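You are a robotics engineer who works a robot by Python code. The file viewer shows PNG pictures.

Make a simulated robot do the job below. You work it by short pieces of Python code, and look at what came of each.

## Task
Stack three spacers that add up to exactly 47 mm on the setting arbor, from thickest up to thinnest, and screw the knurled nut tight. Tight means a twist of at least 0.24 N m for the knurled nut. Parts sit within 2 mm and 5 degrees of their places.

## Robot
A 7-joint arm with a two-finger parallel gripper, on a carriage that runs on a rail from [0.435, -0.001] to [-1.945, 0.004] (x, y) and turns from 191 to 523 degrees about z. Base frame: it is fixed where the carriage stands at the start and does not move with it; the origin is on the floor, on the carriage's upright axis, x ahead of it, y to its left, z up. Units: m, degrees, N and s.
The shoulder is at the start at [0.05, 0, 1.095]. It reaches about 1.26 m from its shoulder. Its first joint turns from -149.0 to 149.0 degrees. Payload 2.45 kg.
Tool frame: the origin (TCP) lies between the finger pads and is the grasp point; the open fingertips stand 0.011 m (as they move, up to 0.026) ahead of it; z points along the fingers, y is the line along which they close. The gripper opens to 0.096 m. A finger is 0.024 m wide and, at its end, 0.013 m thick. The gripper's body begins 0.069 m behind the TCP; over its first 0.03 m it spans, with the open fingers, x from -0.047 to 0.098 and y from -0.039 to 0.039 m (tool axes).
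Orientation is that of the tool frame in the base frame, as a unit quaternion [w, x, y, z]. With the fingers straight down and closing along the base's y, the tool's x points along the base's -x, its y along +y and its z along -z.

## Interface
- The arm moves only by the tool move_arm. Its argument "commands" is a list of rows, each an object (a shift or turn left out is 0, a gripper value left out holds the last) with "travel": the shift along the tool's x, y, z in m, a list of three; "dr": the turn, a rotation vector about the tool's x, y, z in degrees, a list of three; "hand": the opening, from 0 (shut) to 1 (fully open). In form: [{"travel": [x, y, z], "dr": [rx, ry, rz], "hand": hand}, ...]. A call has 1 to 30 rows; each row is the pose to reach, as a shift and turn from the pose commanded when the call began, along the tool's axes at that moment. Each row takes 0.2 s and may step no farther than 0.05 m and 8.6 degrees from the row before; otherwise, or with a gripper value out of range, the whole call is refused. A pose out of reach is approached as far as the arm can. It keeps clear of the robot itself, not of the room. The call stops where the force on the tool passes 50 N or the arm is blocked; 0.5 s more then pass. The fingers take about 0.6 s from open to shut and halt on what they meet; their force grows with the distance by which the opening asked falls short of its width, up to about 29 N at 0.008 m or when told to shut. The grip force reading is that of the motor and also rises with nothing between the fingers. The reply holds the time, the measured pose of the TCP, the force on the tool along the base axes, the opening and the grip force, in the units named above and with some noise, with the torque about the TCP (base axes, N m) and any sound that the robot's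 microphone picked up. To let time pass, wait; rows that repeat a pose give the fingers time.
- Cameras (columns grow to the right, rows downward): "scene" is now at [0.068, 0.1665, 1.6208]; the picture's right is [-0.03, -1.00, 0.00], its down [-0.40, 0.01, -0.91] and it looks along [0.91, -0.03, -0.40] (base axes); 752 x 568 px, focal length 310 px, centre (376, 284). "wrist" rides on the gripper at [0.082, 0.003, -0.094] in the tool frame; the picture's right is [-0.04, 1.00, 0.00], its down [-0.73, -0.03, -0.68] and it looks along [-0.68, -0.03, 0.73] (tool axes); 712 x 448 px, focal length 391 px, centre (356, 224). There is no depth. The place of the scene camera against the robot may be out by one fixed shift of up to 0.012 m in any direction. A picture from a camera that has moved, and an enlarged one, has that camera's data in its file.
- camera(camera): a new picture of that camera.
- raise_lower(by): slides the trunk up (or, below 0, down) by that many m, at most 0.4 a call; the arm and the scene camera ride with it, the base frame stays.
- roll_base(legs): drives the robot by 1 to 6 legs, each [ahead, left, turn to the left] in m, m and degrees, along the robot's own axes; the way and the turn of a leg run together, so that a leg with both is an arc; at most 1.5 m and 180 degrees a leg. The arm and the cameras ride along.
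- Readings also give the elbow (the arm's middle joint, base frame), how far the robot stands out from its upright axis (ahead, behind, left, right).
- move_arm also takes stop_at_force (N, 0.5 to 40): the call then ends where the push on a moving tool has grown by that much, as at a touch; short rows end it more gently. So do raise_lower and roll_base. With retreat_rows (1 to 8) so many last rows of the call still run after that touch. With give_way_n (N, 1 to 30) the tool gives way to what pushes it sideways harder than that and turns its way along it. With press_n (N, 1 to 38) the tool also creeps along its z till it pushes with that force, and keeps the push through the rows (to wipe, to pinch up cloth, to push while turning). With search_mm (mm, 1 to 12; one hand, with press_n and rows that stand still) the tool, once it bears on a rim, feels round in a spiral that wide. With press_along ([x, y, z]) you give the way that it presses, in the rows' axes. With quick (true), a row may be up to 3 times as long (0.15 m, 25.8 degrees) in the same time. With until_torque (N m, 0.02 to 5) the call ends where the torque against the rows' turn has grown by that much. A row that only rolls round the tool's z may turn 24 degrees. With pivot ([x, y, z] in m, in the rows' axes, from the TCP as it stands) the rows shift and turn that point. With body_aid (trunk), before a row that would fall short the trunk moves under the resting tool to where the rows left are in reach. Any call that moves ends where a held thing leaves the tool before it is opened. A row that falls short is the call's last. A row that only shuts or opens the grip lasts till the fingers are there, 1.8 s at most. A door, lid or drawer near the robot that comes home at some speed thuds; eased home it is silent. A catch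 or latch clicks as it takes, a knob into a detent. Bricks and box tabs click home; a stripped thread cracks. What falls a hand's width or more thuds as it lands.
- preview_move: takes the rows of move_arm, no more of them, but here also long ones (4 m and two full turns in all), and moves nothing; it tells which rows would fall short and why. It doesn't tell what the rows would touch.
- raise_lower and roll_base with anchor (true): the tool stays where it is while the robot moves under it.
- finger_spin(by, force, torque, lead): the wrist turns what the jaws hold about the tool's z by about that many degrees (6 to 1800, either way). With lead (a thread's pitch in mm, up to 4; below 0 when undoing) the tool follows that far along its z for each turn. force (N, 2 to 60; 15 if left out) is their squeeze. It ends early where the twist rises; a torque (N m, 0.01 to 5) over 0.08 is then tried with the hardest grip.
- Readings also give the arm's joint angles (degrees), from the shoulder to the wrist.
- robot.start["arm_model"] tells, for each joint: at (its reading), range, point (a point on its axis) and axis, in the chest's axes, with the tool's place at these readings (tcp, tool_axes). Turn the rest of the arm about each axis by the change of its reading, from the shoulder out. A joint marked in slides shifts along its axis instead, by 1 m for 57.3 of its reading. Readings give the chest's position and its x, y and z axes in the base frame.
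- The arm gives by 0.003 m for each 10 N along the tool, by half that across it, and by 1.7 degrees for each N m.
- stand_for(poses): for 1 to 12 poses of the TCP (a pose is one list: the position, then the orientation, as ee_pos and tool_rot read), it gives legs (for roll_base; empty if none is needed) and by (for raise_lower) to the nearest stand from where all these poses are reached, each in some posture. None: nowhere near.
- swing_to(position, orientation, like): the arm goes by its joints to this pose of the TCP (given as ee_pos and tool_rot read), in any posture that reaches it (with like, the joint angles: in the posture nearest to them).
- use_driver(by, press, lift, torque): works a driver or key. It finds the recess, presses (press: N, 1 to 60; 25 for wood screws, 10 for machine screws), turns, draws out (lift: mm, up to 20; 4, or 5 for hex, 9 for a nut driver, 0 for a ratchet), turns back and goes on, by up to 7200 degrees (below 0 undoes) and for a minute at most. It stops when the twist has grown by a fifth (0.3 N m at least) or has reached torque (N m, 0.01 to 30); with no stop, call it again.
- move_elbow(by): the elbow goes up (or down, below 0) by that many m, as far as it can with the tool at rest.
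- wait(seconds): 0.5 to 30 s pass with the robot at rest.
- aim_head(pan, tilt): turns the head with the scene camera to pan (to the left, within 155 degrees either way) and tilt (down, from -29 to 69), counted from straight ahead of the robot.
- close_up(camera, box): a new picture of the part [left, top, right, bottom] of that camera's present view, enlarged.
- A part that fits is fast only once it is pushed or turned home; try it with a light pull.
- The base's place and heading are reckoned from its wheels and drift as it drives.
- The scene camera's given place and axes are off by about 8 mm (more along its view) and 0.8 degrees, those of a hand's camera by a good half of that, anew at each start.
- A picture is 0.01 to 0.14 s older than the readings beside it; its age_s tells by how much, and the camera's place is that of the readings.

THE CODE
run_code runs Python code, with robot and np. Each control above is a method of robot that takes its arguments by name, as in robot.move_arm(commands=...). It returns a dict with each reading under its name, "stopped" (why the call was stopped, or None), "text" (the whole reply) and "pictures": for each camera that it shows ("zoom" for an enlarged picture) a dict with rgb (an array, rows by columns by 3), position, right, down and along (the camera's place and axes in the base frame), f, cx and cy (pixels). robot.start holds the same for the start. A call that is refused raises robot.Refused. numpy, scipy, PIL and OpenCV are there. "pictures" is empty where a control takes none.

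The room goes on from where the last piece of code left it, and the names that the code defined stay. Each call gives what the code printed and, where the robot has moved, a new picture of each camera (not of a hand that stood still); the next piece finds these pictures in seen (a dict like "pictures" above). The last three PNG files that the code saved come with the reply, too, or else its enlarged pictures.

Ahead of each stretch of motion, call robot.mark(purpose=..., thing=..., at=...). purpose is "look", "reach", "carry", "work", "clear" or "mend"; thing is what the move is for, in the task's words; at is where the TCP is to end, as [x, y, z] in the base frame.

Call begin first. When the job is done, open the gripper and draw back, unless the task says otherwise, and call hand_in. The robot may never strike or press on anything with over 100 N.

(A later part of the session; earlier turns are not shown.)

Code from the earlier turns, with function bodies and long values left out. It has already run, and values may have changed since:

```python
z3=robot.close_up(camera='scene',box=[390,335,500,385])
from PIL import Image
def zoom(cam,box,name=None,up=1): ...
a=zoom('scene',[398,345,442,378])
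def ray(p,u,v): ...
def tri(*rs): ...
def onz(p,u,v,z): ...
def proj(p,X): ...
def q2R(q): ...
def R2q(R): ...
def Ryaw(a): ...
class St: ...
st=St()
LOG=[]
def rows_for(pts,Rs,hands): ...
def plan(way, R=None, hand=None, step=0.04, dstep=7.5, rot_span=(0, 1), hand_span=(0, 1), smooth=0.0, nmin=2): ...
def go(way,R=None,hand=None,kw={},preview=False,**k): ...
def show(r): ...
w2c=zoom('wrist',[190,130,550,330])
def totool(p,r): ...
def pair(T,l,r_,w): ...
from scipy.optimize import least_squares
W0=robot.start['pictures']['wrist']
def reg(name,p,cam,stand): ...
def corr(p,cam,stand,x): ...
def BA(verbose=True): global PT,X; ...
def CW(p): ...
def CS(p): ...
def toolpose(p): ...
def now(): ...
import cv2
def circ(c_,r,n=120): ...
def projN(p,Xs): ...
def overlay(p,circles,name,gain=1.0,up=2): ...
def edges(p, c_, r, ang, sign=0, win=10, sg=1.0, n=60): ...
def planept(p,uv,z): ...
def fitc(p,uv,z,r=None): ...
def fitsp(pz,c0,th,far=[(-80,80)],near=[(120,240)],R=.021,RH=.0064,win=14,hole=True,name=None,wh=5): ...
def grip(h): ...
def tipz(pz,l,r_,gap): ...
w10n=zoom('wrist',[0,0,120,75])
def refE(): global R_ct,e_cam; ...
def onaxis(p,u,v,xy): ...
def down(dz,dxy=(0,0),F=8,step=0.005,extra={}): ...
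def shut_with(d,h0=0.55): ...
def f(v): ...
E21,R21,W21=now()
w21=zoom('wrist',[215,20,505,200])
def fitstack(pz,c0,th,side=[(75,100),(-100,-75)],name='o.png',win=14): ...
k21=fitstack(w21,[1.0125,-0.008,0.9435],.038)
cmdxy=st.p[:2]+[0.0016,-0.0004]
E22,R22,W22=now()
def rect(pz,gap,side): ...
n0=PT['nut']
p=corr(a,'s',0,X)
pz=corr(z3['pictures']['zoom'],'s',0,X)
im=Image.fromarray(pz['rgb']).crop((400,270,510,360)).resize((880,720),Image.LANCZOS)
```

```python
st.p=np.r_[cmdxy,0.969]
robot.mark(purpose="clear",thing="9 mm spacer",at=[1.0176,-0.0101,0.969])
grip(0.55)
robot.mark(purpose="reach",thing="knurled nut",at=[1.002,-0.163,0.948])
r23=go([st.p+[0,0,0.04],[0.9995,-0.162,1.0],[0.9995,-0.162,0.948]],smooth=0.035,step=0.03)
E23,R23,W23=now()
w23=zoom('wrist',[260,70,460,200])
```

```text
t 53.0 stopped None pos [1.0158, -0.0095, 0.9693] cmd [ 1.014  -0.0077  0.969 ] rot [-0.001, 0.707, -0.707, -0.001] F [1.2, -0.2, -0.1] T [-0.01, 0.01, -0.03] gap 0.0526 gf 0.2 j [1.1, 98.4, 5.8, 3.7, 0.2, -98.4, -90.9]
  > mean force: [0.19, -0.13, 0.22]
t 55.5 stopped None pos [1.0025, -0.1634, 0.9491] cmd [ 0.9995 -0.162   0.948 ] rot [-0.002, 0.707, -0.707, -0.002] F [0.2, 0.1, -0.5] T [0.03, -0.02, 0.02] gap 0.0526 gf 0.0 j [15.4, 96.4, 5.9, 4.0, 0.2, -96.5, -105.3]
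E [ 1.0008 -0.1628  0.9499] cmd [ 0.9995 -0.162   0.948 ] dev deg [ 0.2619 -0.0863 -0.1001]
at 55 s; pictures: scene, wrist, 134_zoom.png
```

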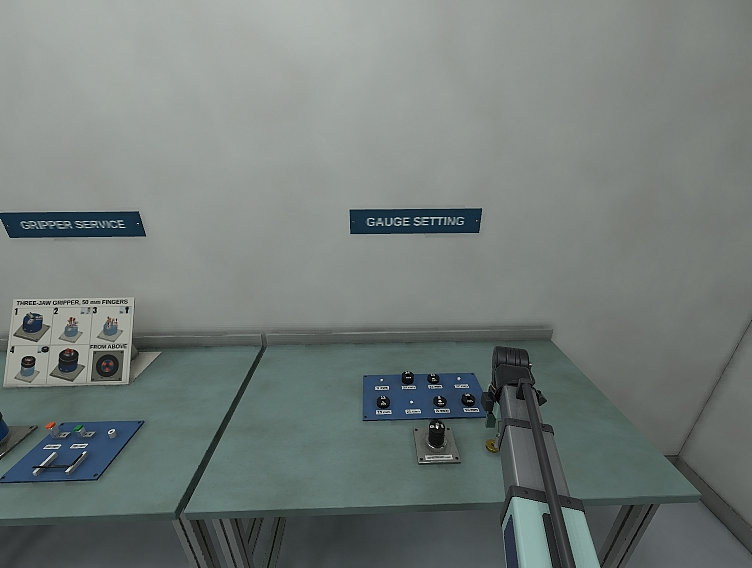

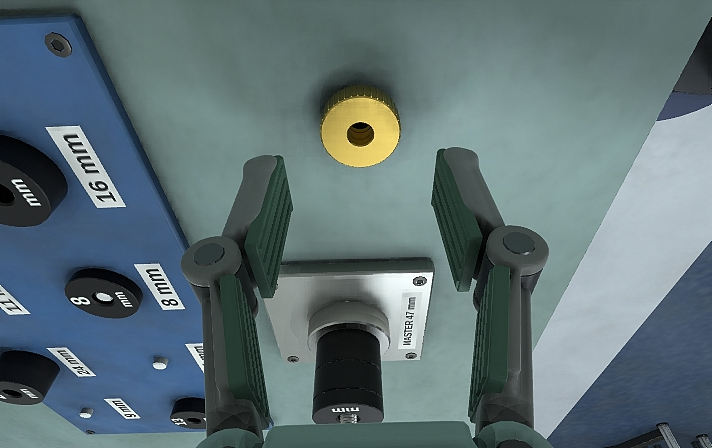

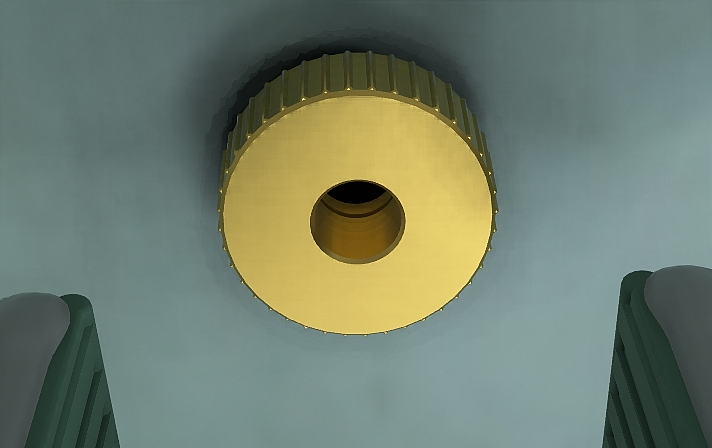

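```python
p=CW(w10n)
pts=np.array([(15,20),(22,75),(52,140),(105,212),(180,274),(265,320),(345,341),(400,338),(445,310),(468,265),(472,215),(460,150),(430,90),(395,45),(348,0)],float)-.5
print('face R old',fitc(p,pts,PT['nut'][2]))
pts=np.array([(169,100),(180,67),(213,58),(270,73),(310,110),(332,165),(322,198),(288,213),(240,202),(195,165)],float)-.5
print('chamfer R old',fitc(p,pts,PT['nut'][2]))
p=CW(w23)
n0=onz(p,357.5,222,0.8955)
ef=edges(p,n0,.0163,[(-180,180)],-1,win=8);eh=edges(p,n0,.0058,[(-180,180)],1,win=6)
for zz in (.894,.896,.898): print(zz,fitc(p,ef,zz),fitc(p,eh,zz))
print(E23)
# stack check in the same picture
p=CW(W23);print('screws',onz(p,421.5,281,.8905),onz(p,411,355.5,.8905),onz(p,293,359,.8905),'board',onz(p,58,45,.8885))
```

```text
face R old (array([ 1.0042, -0.1621,  0.0166]), np.float64(0.00010117671820984026))
chamfer R old (array([ 1.0043, -0.1622,  0.0059]), np.float64(9.981751718272707e-05))
0.894 (array([ 1.0006, -0.1594,  0.0167]), np.float64(2.3179230671431517e-05)) (array([ 1.0006, -0.1594,  0.0059]), np.float64(2.1937793873517356e-05))
0.896 (array([ 1.0006, -0.1606,  0.0165]), np.float64(2.2882283079006527e-05)) (array([ 1.0006, -0.1605,  0.0059]), np.float64(2.1796348841614157e-05))
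0.898 (array([ 1.0006, -0.1618,  0.0162]), np.float64(2.2584537621377077e-05)) (array([ 1.0006, -0.1617,  0.0058]), np.float64(2.1749439791672424e-05))
[ 1.0008 -0.1628  0.9499]
screws [ 0.966  -0.0537  0.8905] [0.9672 0.0382 0.8905] [1.0596 0.039  0.8905] board [ 1.1133 -0.1992  0.8885]
at 55 s; pictures: none, as the robot has not moved
```

```python
def fitnut(pz,c0,ang=[(-180,180)],win=14):
    p=CW(pz);c0=np.array(c0,float)
    for w in (win,4):
        ef=edges(p,c0,.0165,ang,-1,win=w);eh=edges(p,c0,.00587,[(-180,180)],1,win=w)
        f=lambda v:np.r_[np.linalg.norm(planept(p,ef,v[2])[:,:2]-v[:2],axis=1)-.0165,np.linalg.norm(planept(p,eh,v[2])[:,:2]-v[:2],axis=1)-.00587]
        s=least_squares(f,c0,loss='soft_l1',f_scale=1e-4,x_scale=1e-3)
        s=least_squares(f,s.x,loss='cauchy',f_scale=1e-4,x_scale=1e-3);c0=s.x
    print('nut',c0,np.median(abs(s.fun)))
    overlay(p,[(c0,.0165),(c0,.00587),(c0-[0,0,.01],.0172)],'o.png',1)
    return c0
robot.mark(purpose="reach",thing="knurled nut",at=[1.002,-0.163,0.910])
r24=go([st.p+[-0.0002,0.0007,-0.039]],step=0.010)
E24,R24,W24=now()
w24=zoom('wrist',[260,110,460,240])
n24=fitnut(w24,E24+[0,.0018,-.015],win=22);print(n24-E24)
```

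```text
t 57.0 stopped None pos [1.0015, -0.1618, 0.91] cmd [ 0.9993 -0.1613  0.909 ] rot [-0.001, 0.707, -0.707, -0.001] F [0.4, 0.0, -0.6] T [-0.02, -0.01, 0.02] gap 0.0526 gf 0.0 j [15.3, 92.8, 5.8, 3.9, 0.2, -92.9, -105.2]
E [ 0.9994 -0.1618  0.9081] cmd [ 0.9993 -0.1613  0.909 ] dev deg [ 0.3068  0.0442 -0.1743]
nut [ 0.9999 -0.1602  0.894 ] 1.9041399470219947e-05
[ 0.0005  0.0016 -0.0141]
at 57 s; pictures: scene, wrist, o.png
```

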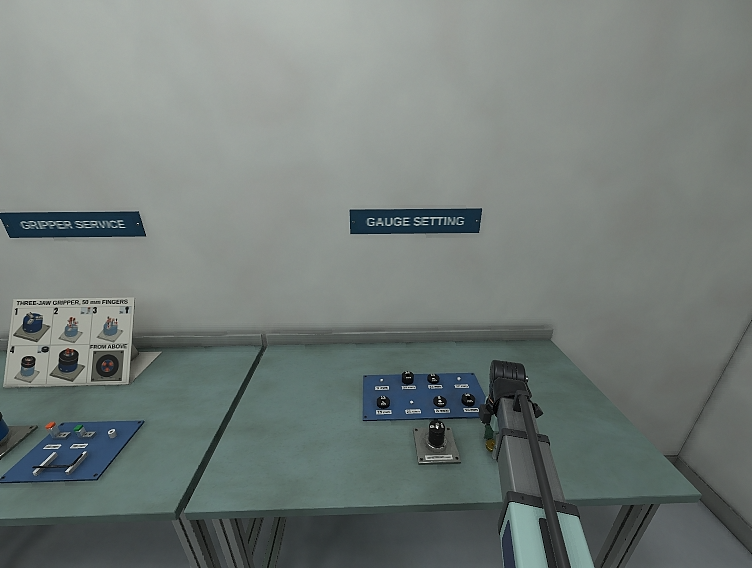

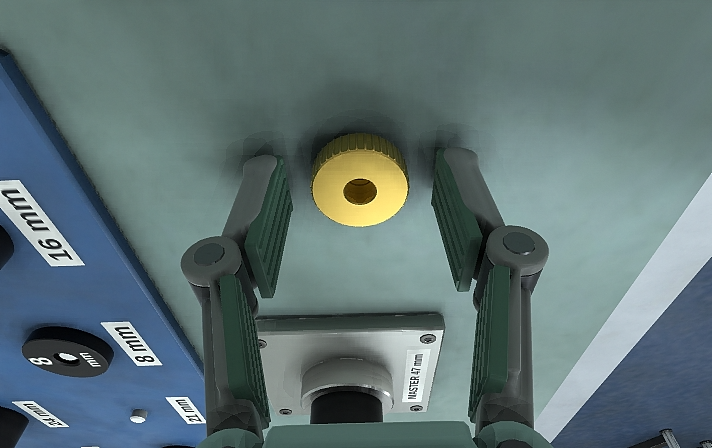

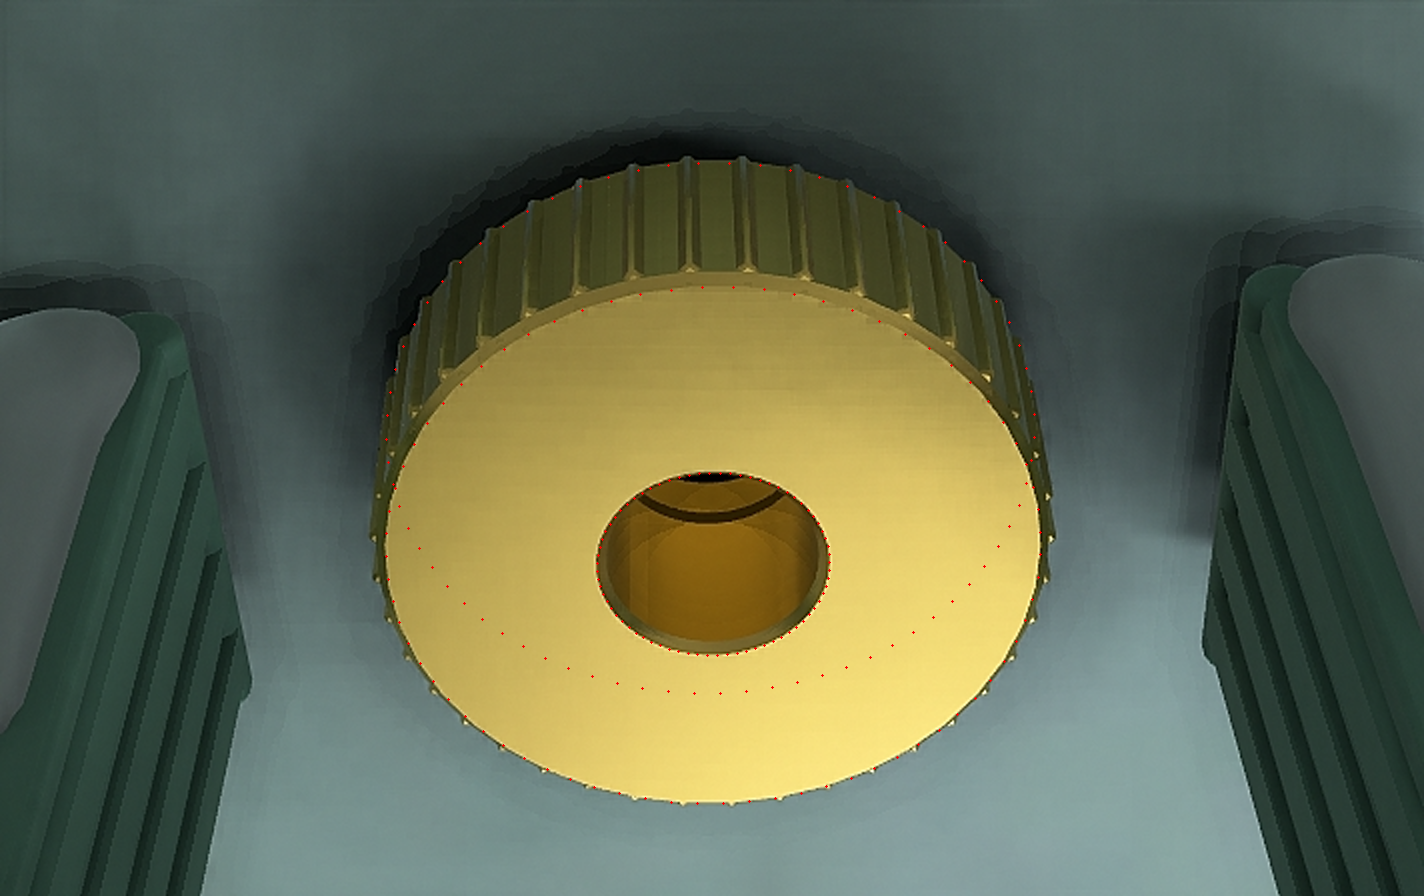

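```python
r25=grip(0.0)
E25,R25,W25=now()
w25=zoom('wrist',[260,110,460,240])
n25=fitnut(w25,E25+[0,.0016,-.0141],win=12);print(n25-E25)
```

```text
t 57.8 stopped None pos [1.0014, -0.1618, 0.9101] cmd [ 0.9993 -0.1613  0.909 ] rot [-0.001, 0.707, -0.707, -0.001] F [-0.5, 0.3, 0.0] T [-0.02, 0.0, -0.01] gap 0.0339 gf 28.9 j [15.3, 92.8, 5.8, 3.9, 0.2, -92.9, -105.2]
  > mean force: [-0.4, -0.29, 0.29]
E [ 0.9993 -0.1618  0.9082] cmd [ 0.9993 -0.1613  0.909 ] dev deg [ 0.3023  0.0276 -0.1741]
nut [ 0.9994 -0.1602  0.8941] 2.4932532411732402e-05
[ 0.0001  0.0016 -0.0141]
at 58 s; pictures: scene, wrist, o.png
```

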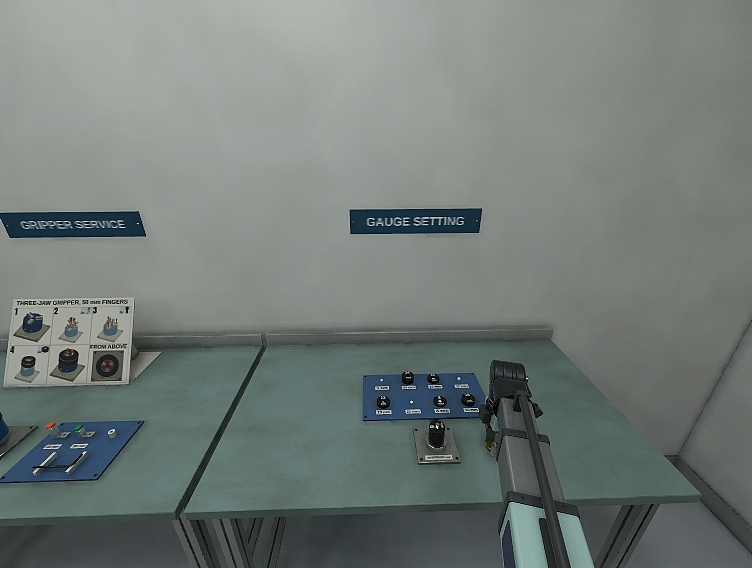

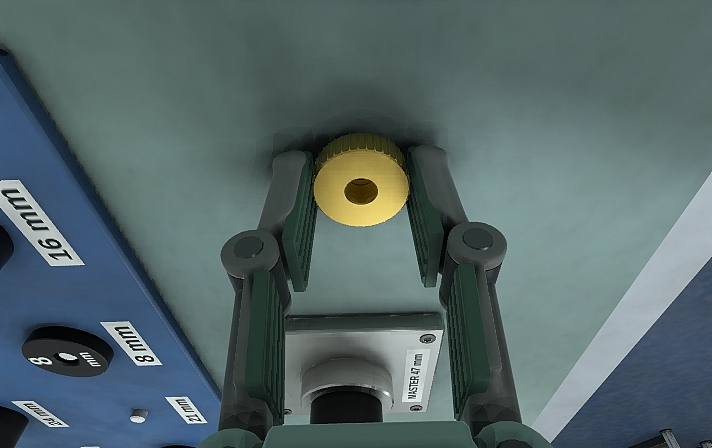

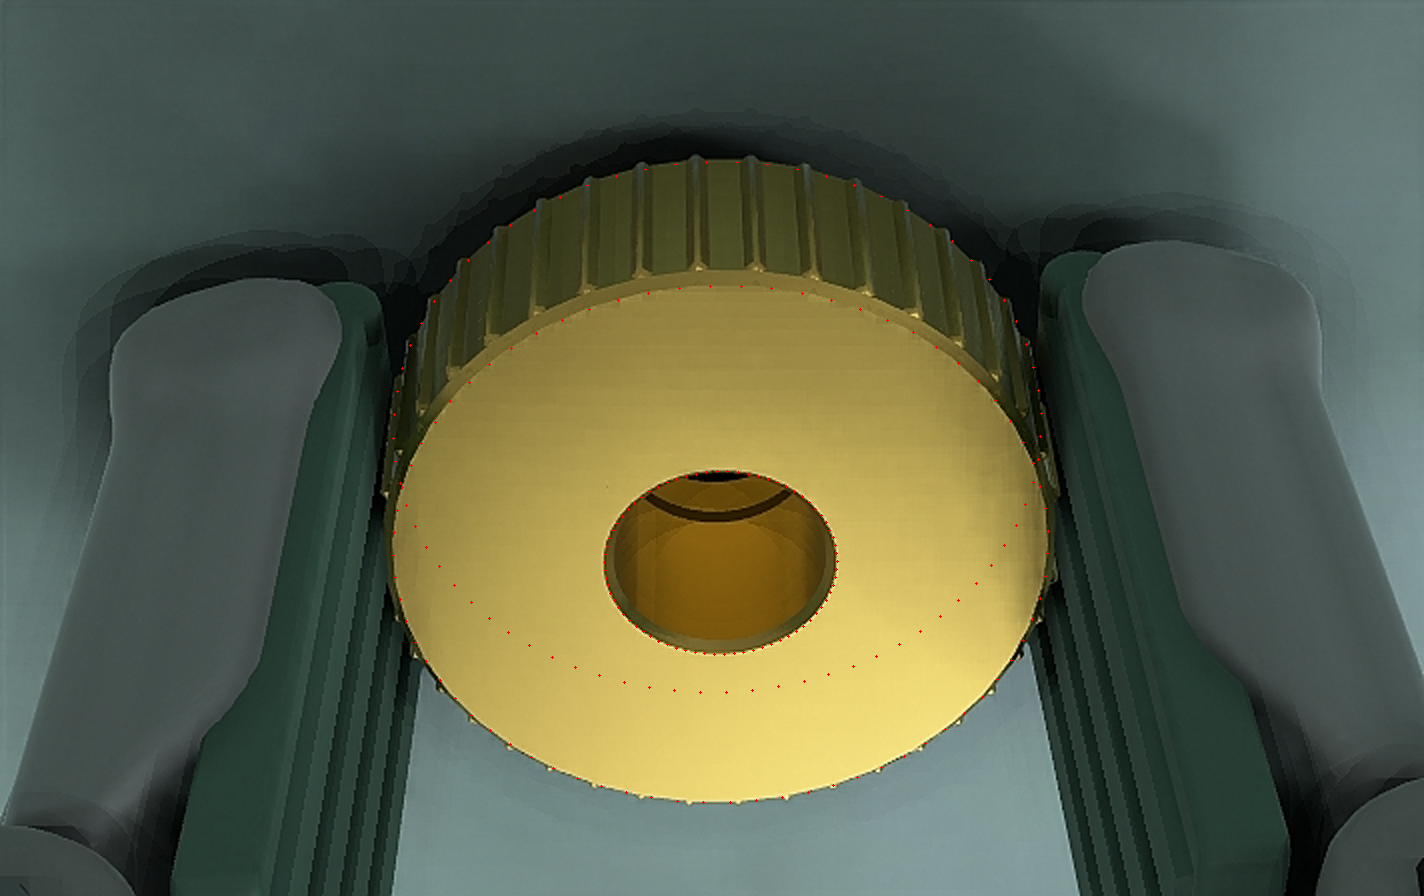

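```python
robot.mark(purpose="carry",thing="knurled nut",at=[1.0158,-0.0113,0.997])
xy=np.array([1.0138,-0.0093])
r26=go([st.p+[0,0,0.07],[1.010,-0.06,1.01],np.r_[xy,1.01],np.r_[xy,0.9965]],smooth=0.035,step=0.02)
E26,R26,W26=now()
w26n=zoom('wrist',[260,110,460,240])
n26=fitnut(w26n,E26+[0,.0016,-.0141],win=8);print(n26-E26)
w26=zoom('wrist',[215,20,505,200])
k26=fitstack(w26,[1.014,-0.008,0.9526],.047,name='b.png')
print('nut - stack',n26-k26)
s26=zoom('scene',[410,395,465,455]);Image.fromarray(s26['rgb']).save('c.png')
```

```text
t 61.3 stopped None pos [1.0142, -0.0107, 0.9981] cmd [ 1.0138 -0.0093  0.9965] rot [-0.001, 0.707, -0.707, -0.001] F [-0.6, 0.2, -0.2] T [-0.01, 0.01, 0.0] gap 0.0339 gf 28.8 j [1.3, 100.9, 5.8, 4.0, 0.3, -101.0, -91.2]
E [ 1.0128 -0.0111  0.9969] cmd [ 1.0138 -0.0093  0.9965] dev deg [ 0.3382 -0.0102 -0.1566]
nut [ 1.013  -0.0095  0.9828] 2.067568400580073e-05
[ 0.0001  0.0016 -0.0141]
stack [ 1.0128 -0.0095  0.9522] 0.00017483977617067936
nut - stack [0.0002 0.     0.0306]
at 61 s; pictures: scene, wrist, o.png, b.png, c.png
```

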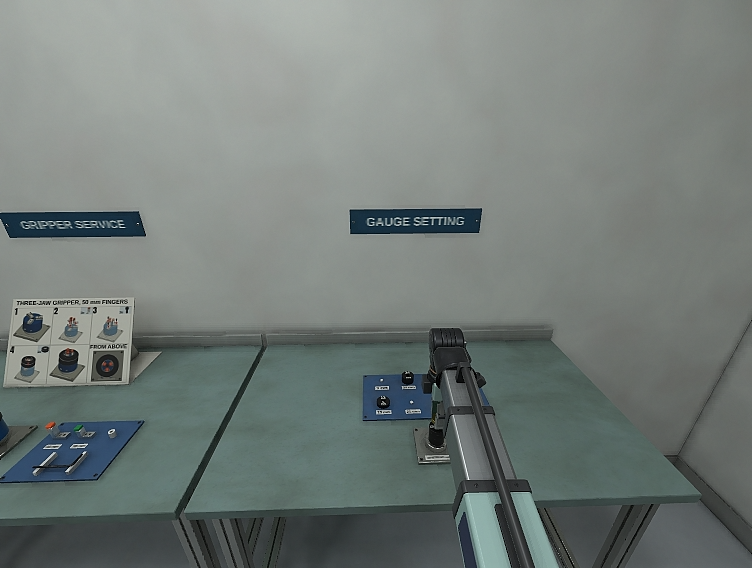

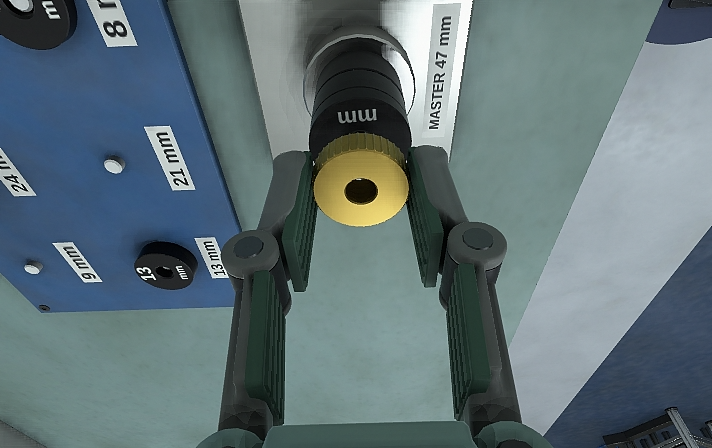

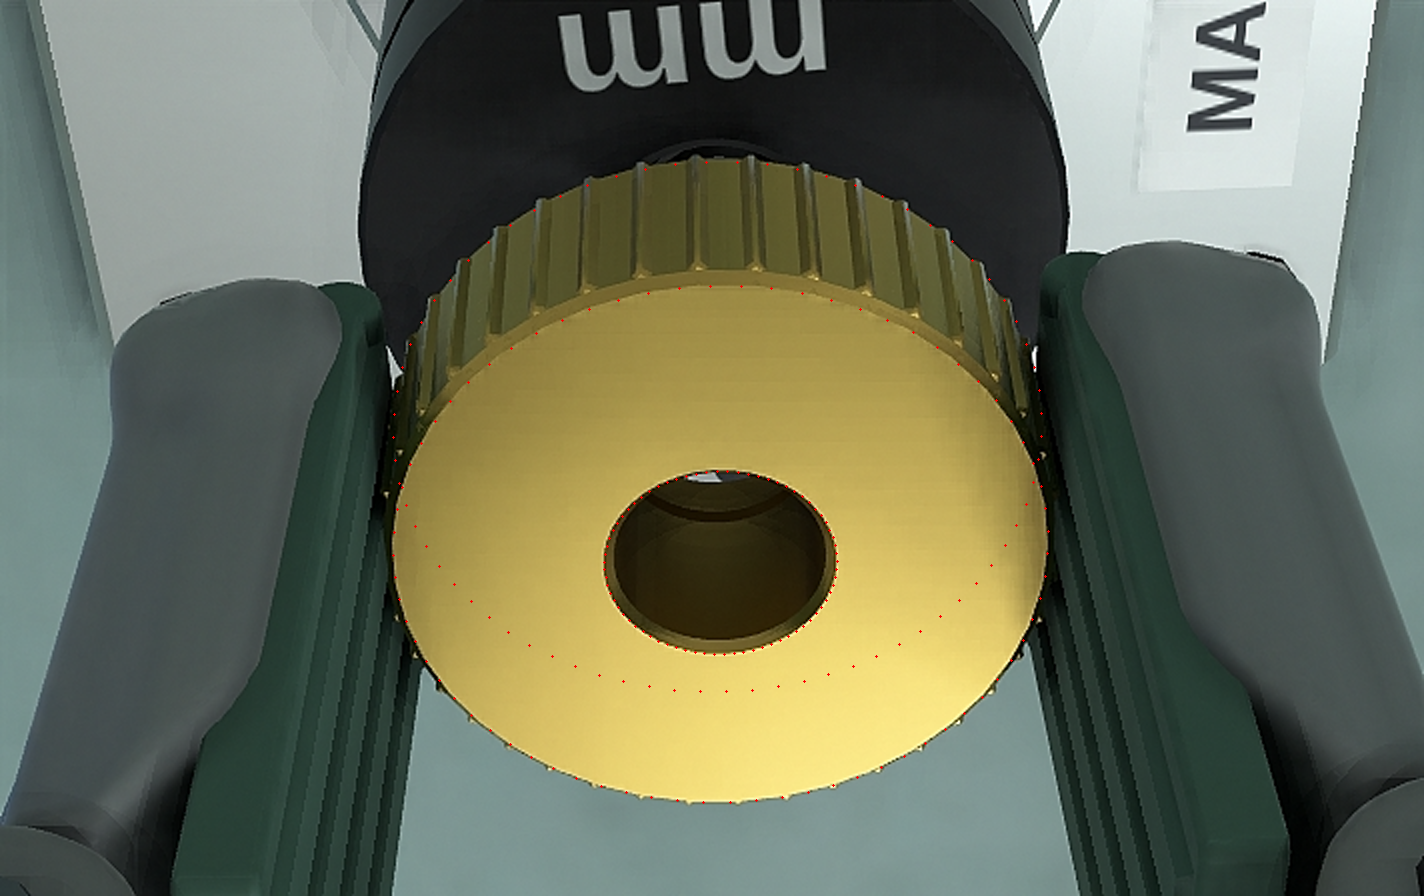

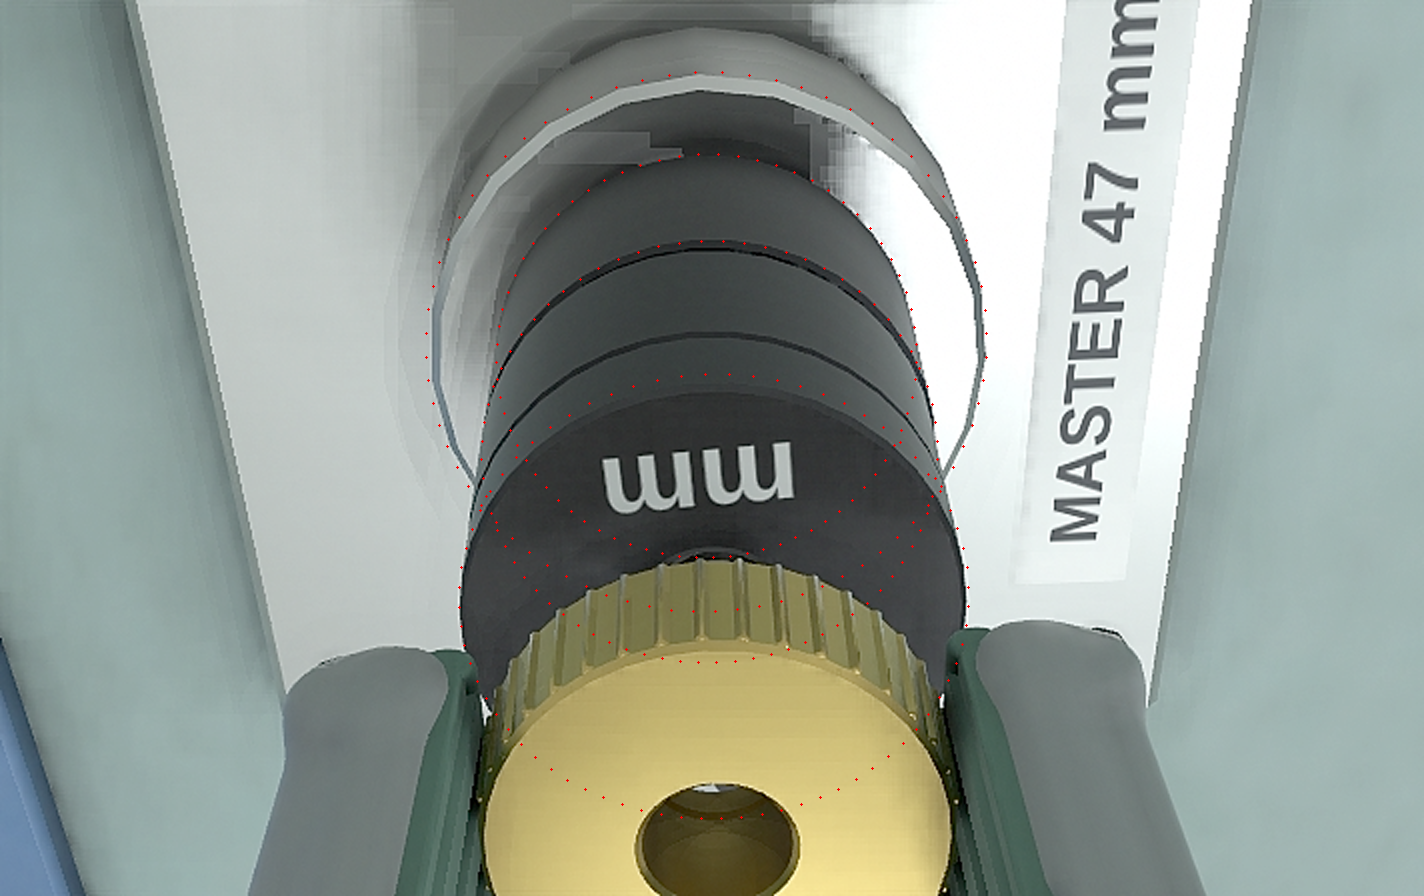

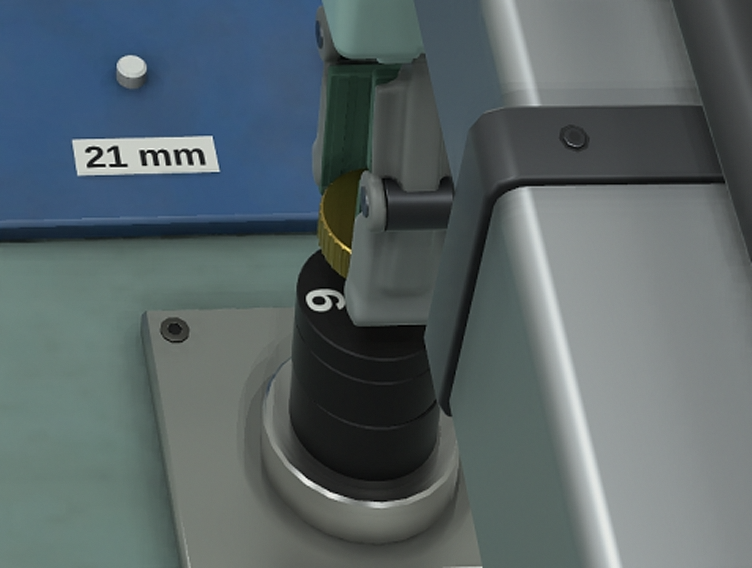

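```python
robot.mark(purpose="carry",thing="knurled nut",at=[1.0158,-0.0113,0.989])
cmdxy=st.p[:2]+[0,0.0005]
r27=down(0.015,(0,0.0005),F=4,step=0.0015)
E27,R27,W27=now()
print('went down',E26[2]-E27[2], r26['ee_pos'][2]-r27['ee_pos'][2])
w27n=zoom('wrist',[260,110,460,240])
n27=fitnut(w27n,E27+[0,.0016,-.0141],win=8);print(n27-E27)
w27=zoom('wrist',[215,20,505,200])
k27=fitstack(w27,[1.013,-0.0089,0.9526],.047,name='b.png')
print('nut - stack',n27-k27)
s27=zoom('scene',[415,405,460,450]);Image.fromarray(s27['rgb']).save('c.png')
```

```text
t 63.3 stopped stopped in row 8: the force on the tool changed by as much as was asked; the commanded pose now lies on the row's line, as far along as the tool got pos [1.0153, -0.0111, 0.9887] cmd [ 1.0121 -0.0107  0.9876] rot [0.0, 0.707, -0.707, -0.002] F [0.3, 0.3, 0.7] T [0.05, 0.04, -0.01] gap 0.0339 gf 29.1 j [1.3, 100.1, 5.7, 4.0, 0.2, -100.2, -91.1]
  > stopped in row 8: the force on the tool changed by as much as was asked; the commanded pose now lies on the row's line, as far along as the tool got
E [ 1.0121 -0.0107  0.9876] cmd [ 1.0121 -0.0107  0.9876] dev deg [ 0.2282  0.0674 -0.1629]
went down 0.009259690474892501 0.009399999999999964
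nut [ 1.0122 -0.0089  0.9732] 1.9335328638994155e-05
[ 0.0001  0.0018 -0.0144]
stack [ 1.0133 -0.0099  0.9503] 0.000388804431241882
nut - stack [-0.0011  0.001   0.0229]
at 63 s; pictures: scene, wrist, o.png, b.png, c.png
```

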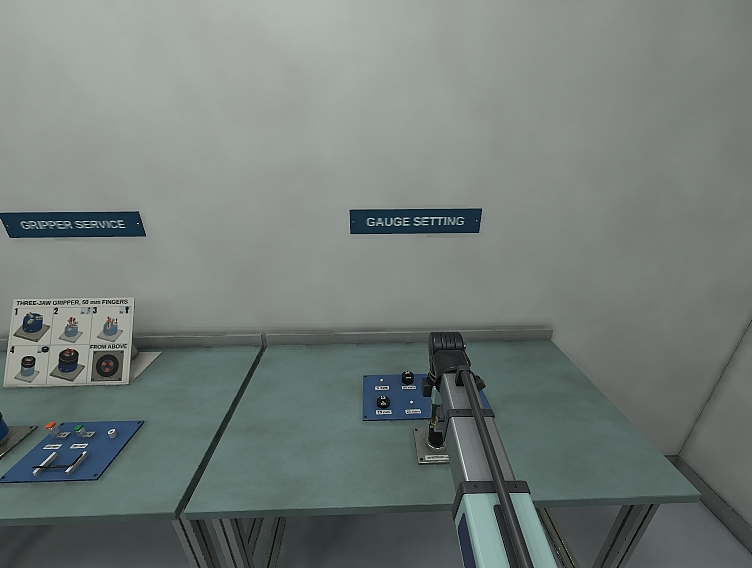

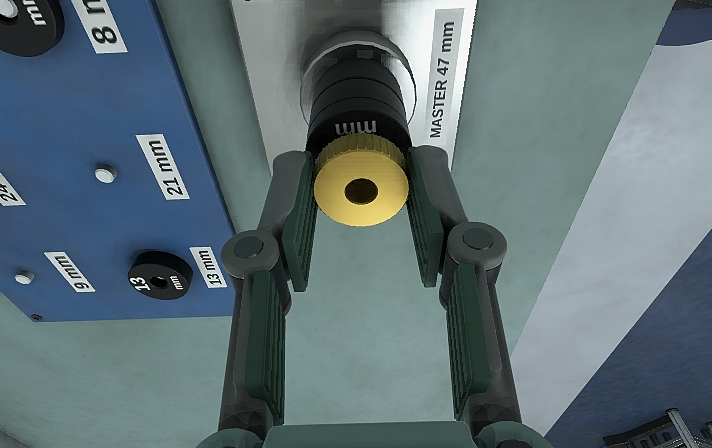

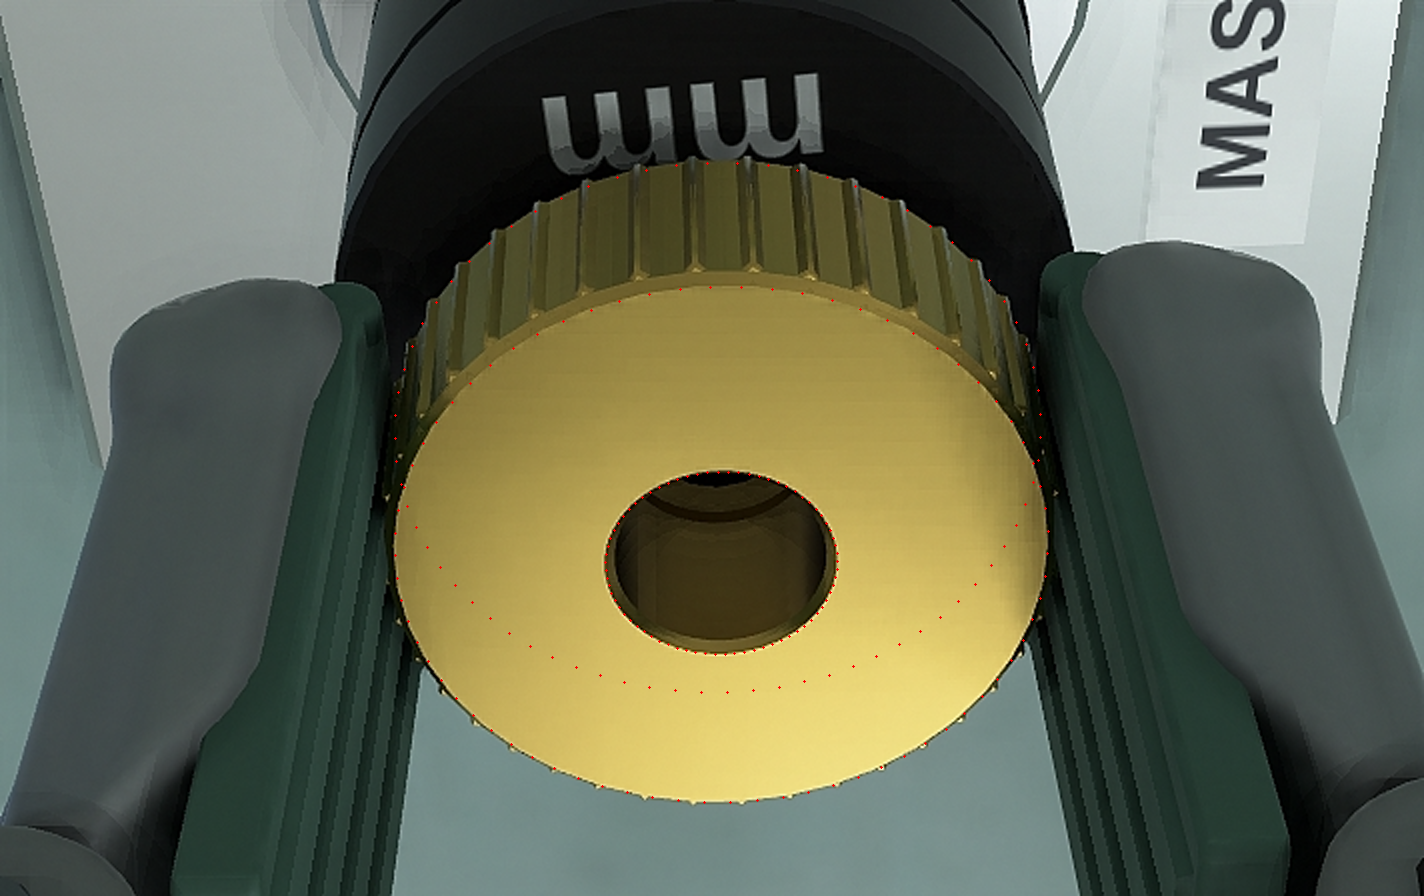

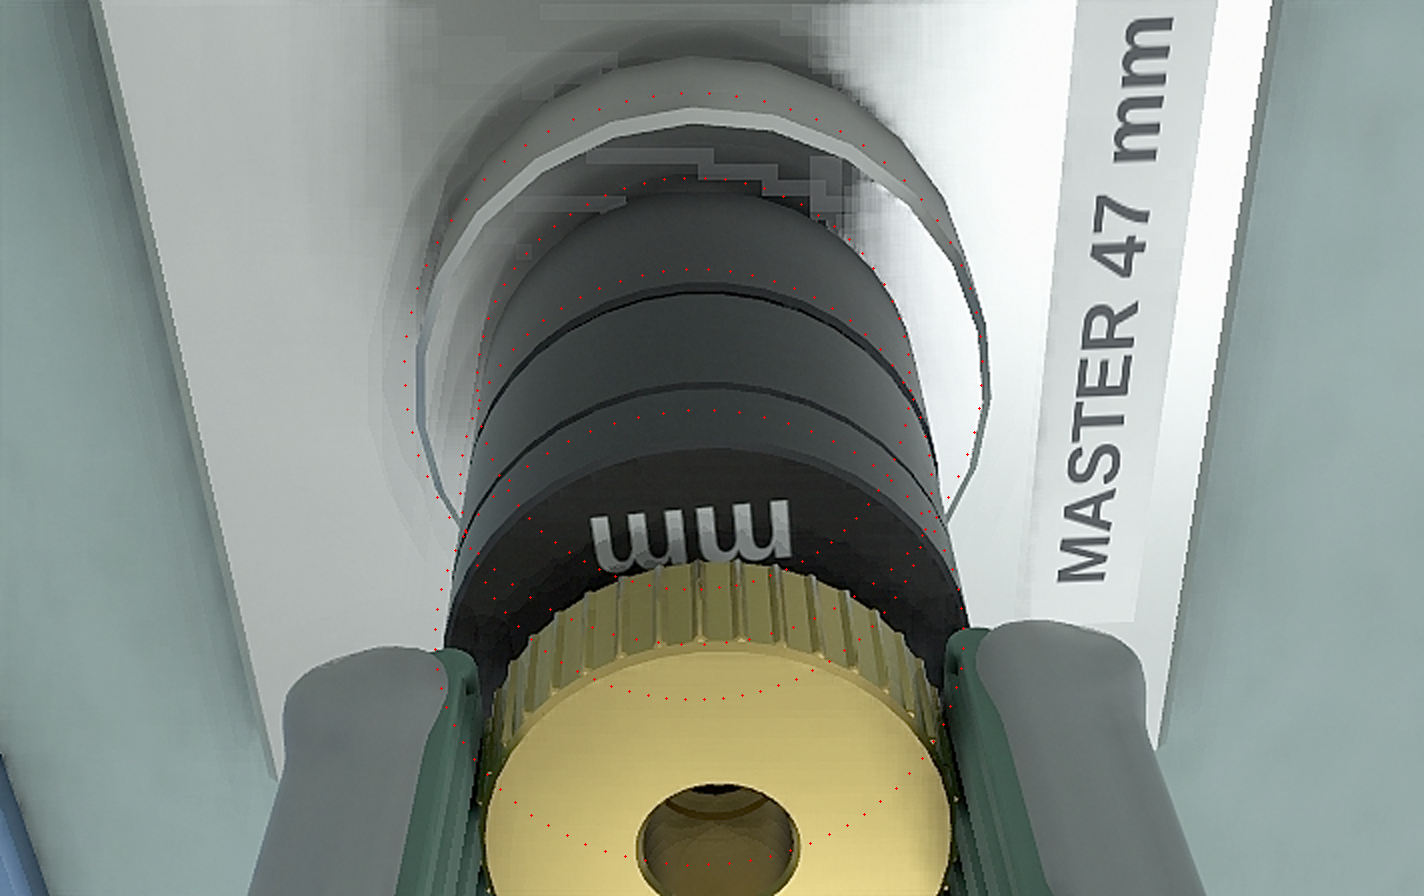

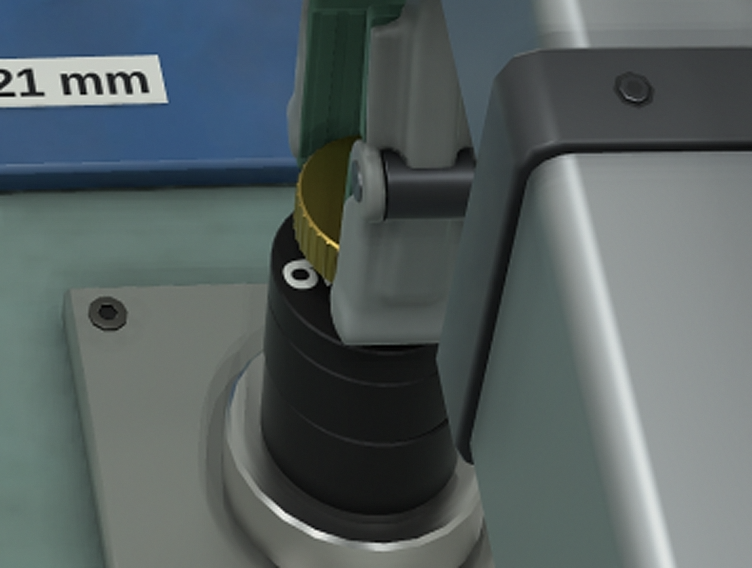

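```python
robot.mark(purpose="work",thing="knurled nut",at=[1.0158,-0.0113,0.988])
rows=[dict(dr=[0,0,float(x)]) for x in (8,22,40,60,80,100,120,140,158,170,176)]
r28=robot.move_arm(commands=rows,press_n=4,until_torque=0.25);LOG.append(r28);show(r28)
print(r28['text'])
E28,R28,W28=now()
w28n=zoom('wrist',[260,110,460,240])
fwd=-R28[:,0]
n28=fitnut(w28n,E28+.0016*fwd+[0,0,-.0141],win=12);print(n28-E28)
s28=zoom('scene',[415,405,460,450]);Image.fromarray(s28['rgb']).save('c.png')
```

```text
t 66.2 stopped None pos [1.0145, -0.0125, 0.9882] cmd [ 1.0121 -0.0107  0.9876] rot [0.002, 0.681, 0.733, 0.0] F [-2.9, -2.5, 2.7] T [0.02, 0.05, 0.08] gap 0.0339 gf 28.8 j [1.3, 100.0, 5.6, 4.1, -0.2, -99.9, 84.6]
t: 66.2
ee_pos: [1.0145, -0.0125, 0.9882]
tool_rot: [0.002, 0.681, 0.733, 0.0]
force: [-2.9, -2.5, 2.7]
torque: [0.02, 0.05, 0.08]
finger_gap: 0.0339
grasp_force: 28.8
joint angles: [1.3, 100.0, 5.6, 4.1, -0.2, -99.9, 84.6]
elbow: [0.9188, -0.0111, 1.1888]
joints allow a turn about the tool's z of: [80.0, -250.0]
trunk travel left (down, up): [-0.6, 0.11]
robot x, y, heading: [0.3442, -0.0013, 0.3]
stands out: [0.707, 2.502, 0.3, 0.218]
chest position: [0.3459, -0.0014, 1.0944]
chest axes: [[1.0, 0.0039, 0.0004], [-0.0039, 1.0, 0.0002], [-0.0004, -0.0002, 1.0]]
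head pan, tilt: [-1.8, 23.8]
E [ 1.0155 -0.0116  0.9882] cmd [ 1.0121 -0.0107  0.9876] dev deg [   0.1329   -0.4052 -176.0406]
nut [ 1.0155 -0.0127  0.9734] 0.0002704823163853544
[ 0.     -0.0011 -0.0147]
at 66 s; pictures: scene, wrist, o.png, c.png
```

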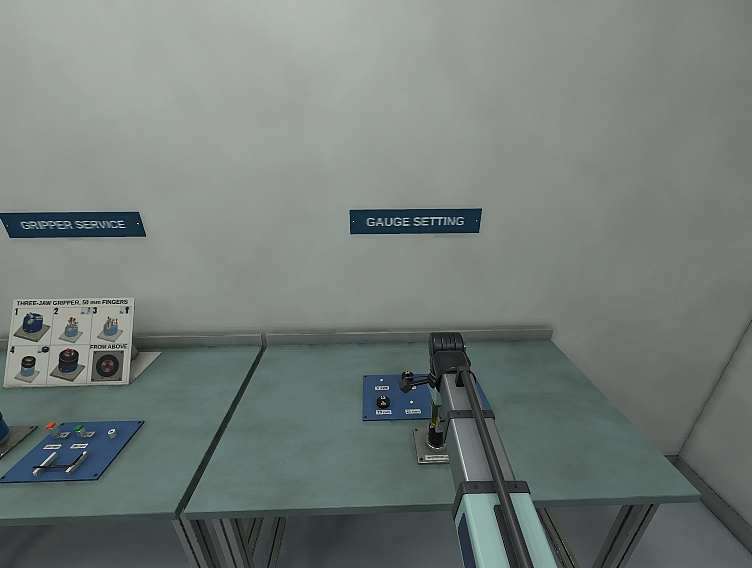

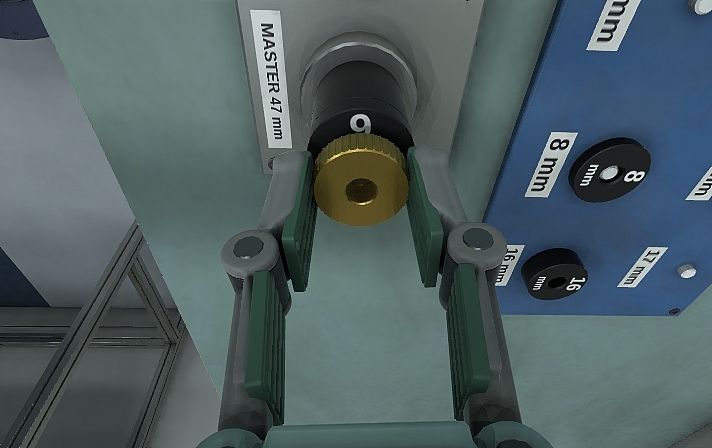

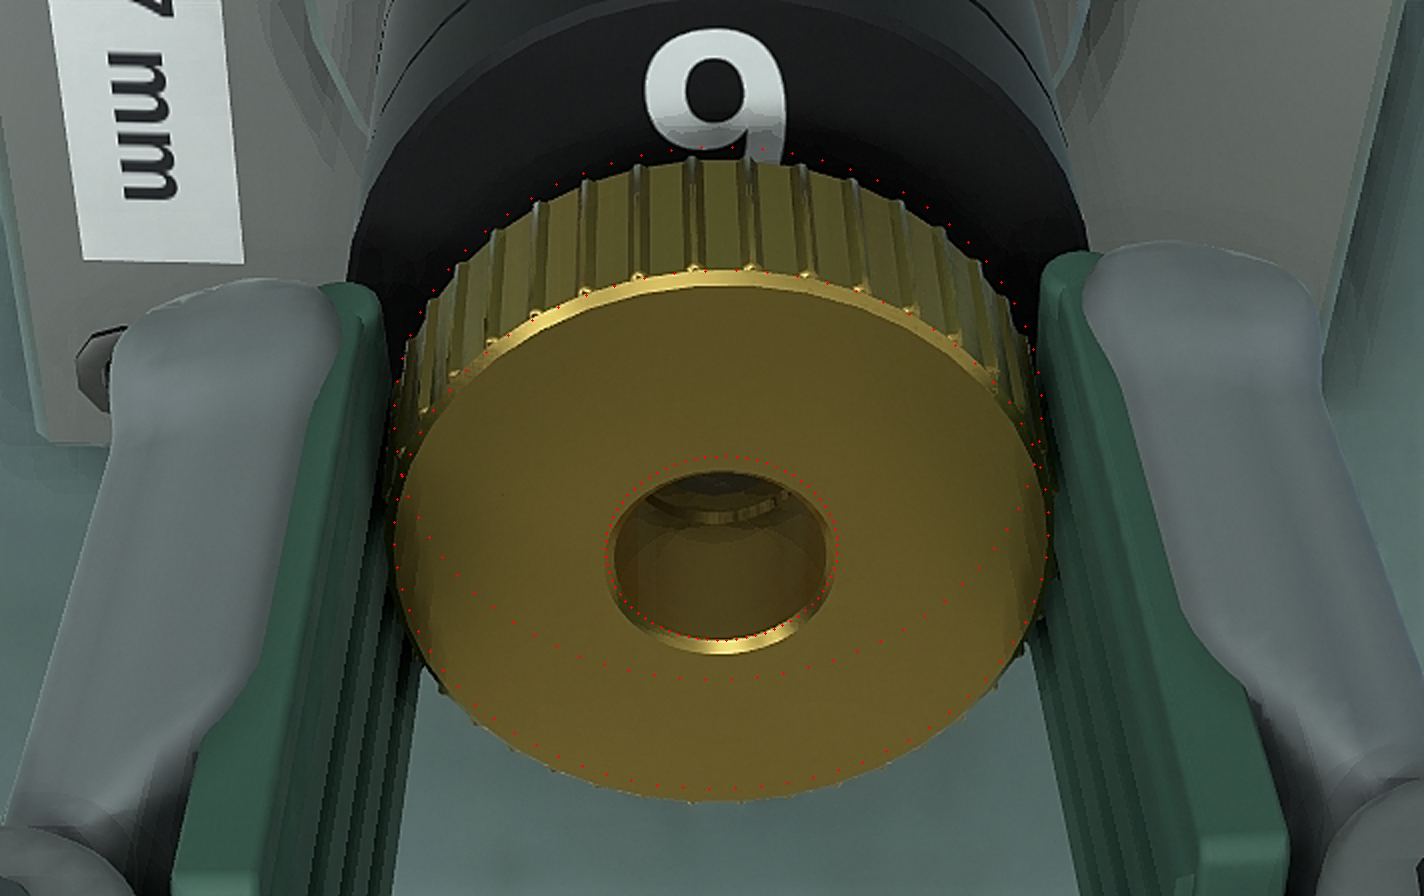

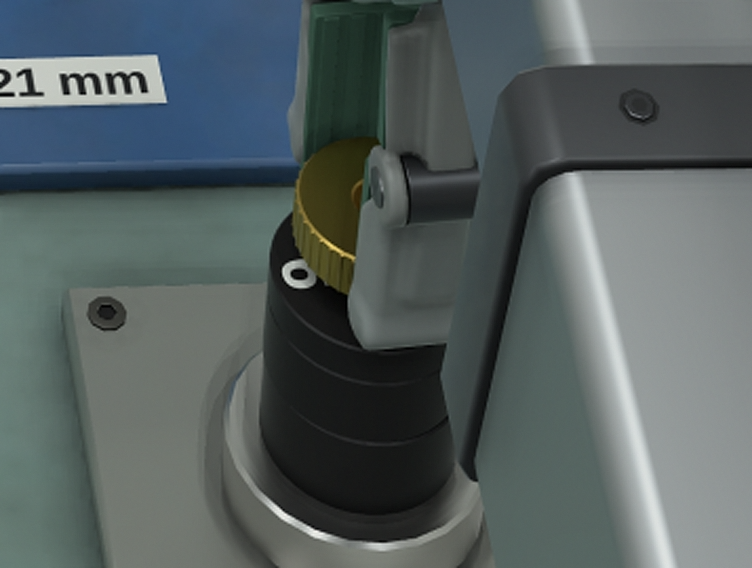

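```python
robot.mark(purpose="work",thing="knurled nut",at=[1.0155,-0.0115,0.985])
r29=robot.finger_spin(by=720,force=15,lead=1.5);LOG.append(r29)
print(r29['text'])
E29,R29,W29=now()
w29n=zoom('wrist',[260,110,460,240])
s29=zoom('scene',[415,405,460,450])
```

```text
t: 111.5
ee_pos: [1.0146, -0.0121, 0.9849]
tool_rot: [0.007, 0.676, 0.737, -0.002]
force: [-0.2, 0.2, 0.2]
mean force: [-0.31, 0.19, 0.17]
torque: [0.02, -0.04, 0.0]
finger_gap: 0.0511
grasp_force: 0.0
joint angles: [1.0, 99.8, 5.0, 4.5, -0.8, -99.4, 84.3]
elbow: [0.9173, -0.0082, 1.1862]
trunk travel left (down, up): [-0.6, 0.11]
robot x, y, heading: [0.3442, -0.0013, 0.3]
stands out: [0.715, 2.502, 0.3, 0.218]
chest position: [0.3462, -0.0012, 1.0944]
chest axes: [[1.0, 0.0039, 0.0], [-0.0039, 1.0, 0.0], [0.0, 0.0, 1.0]]
head pan, tilt: [-1.8, 23.8]
fingers rolled: 720.0
strokes: 5
E [ 1.0154 -0.0105  0.9849] cmd [ 1.0121 -0.0107  0.9876] dev deg [   0.5962   -1.1701 -175.5033]
at 112 s; pictures: scene, wrist, 164_zoom.png, 165_zoom.png
```

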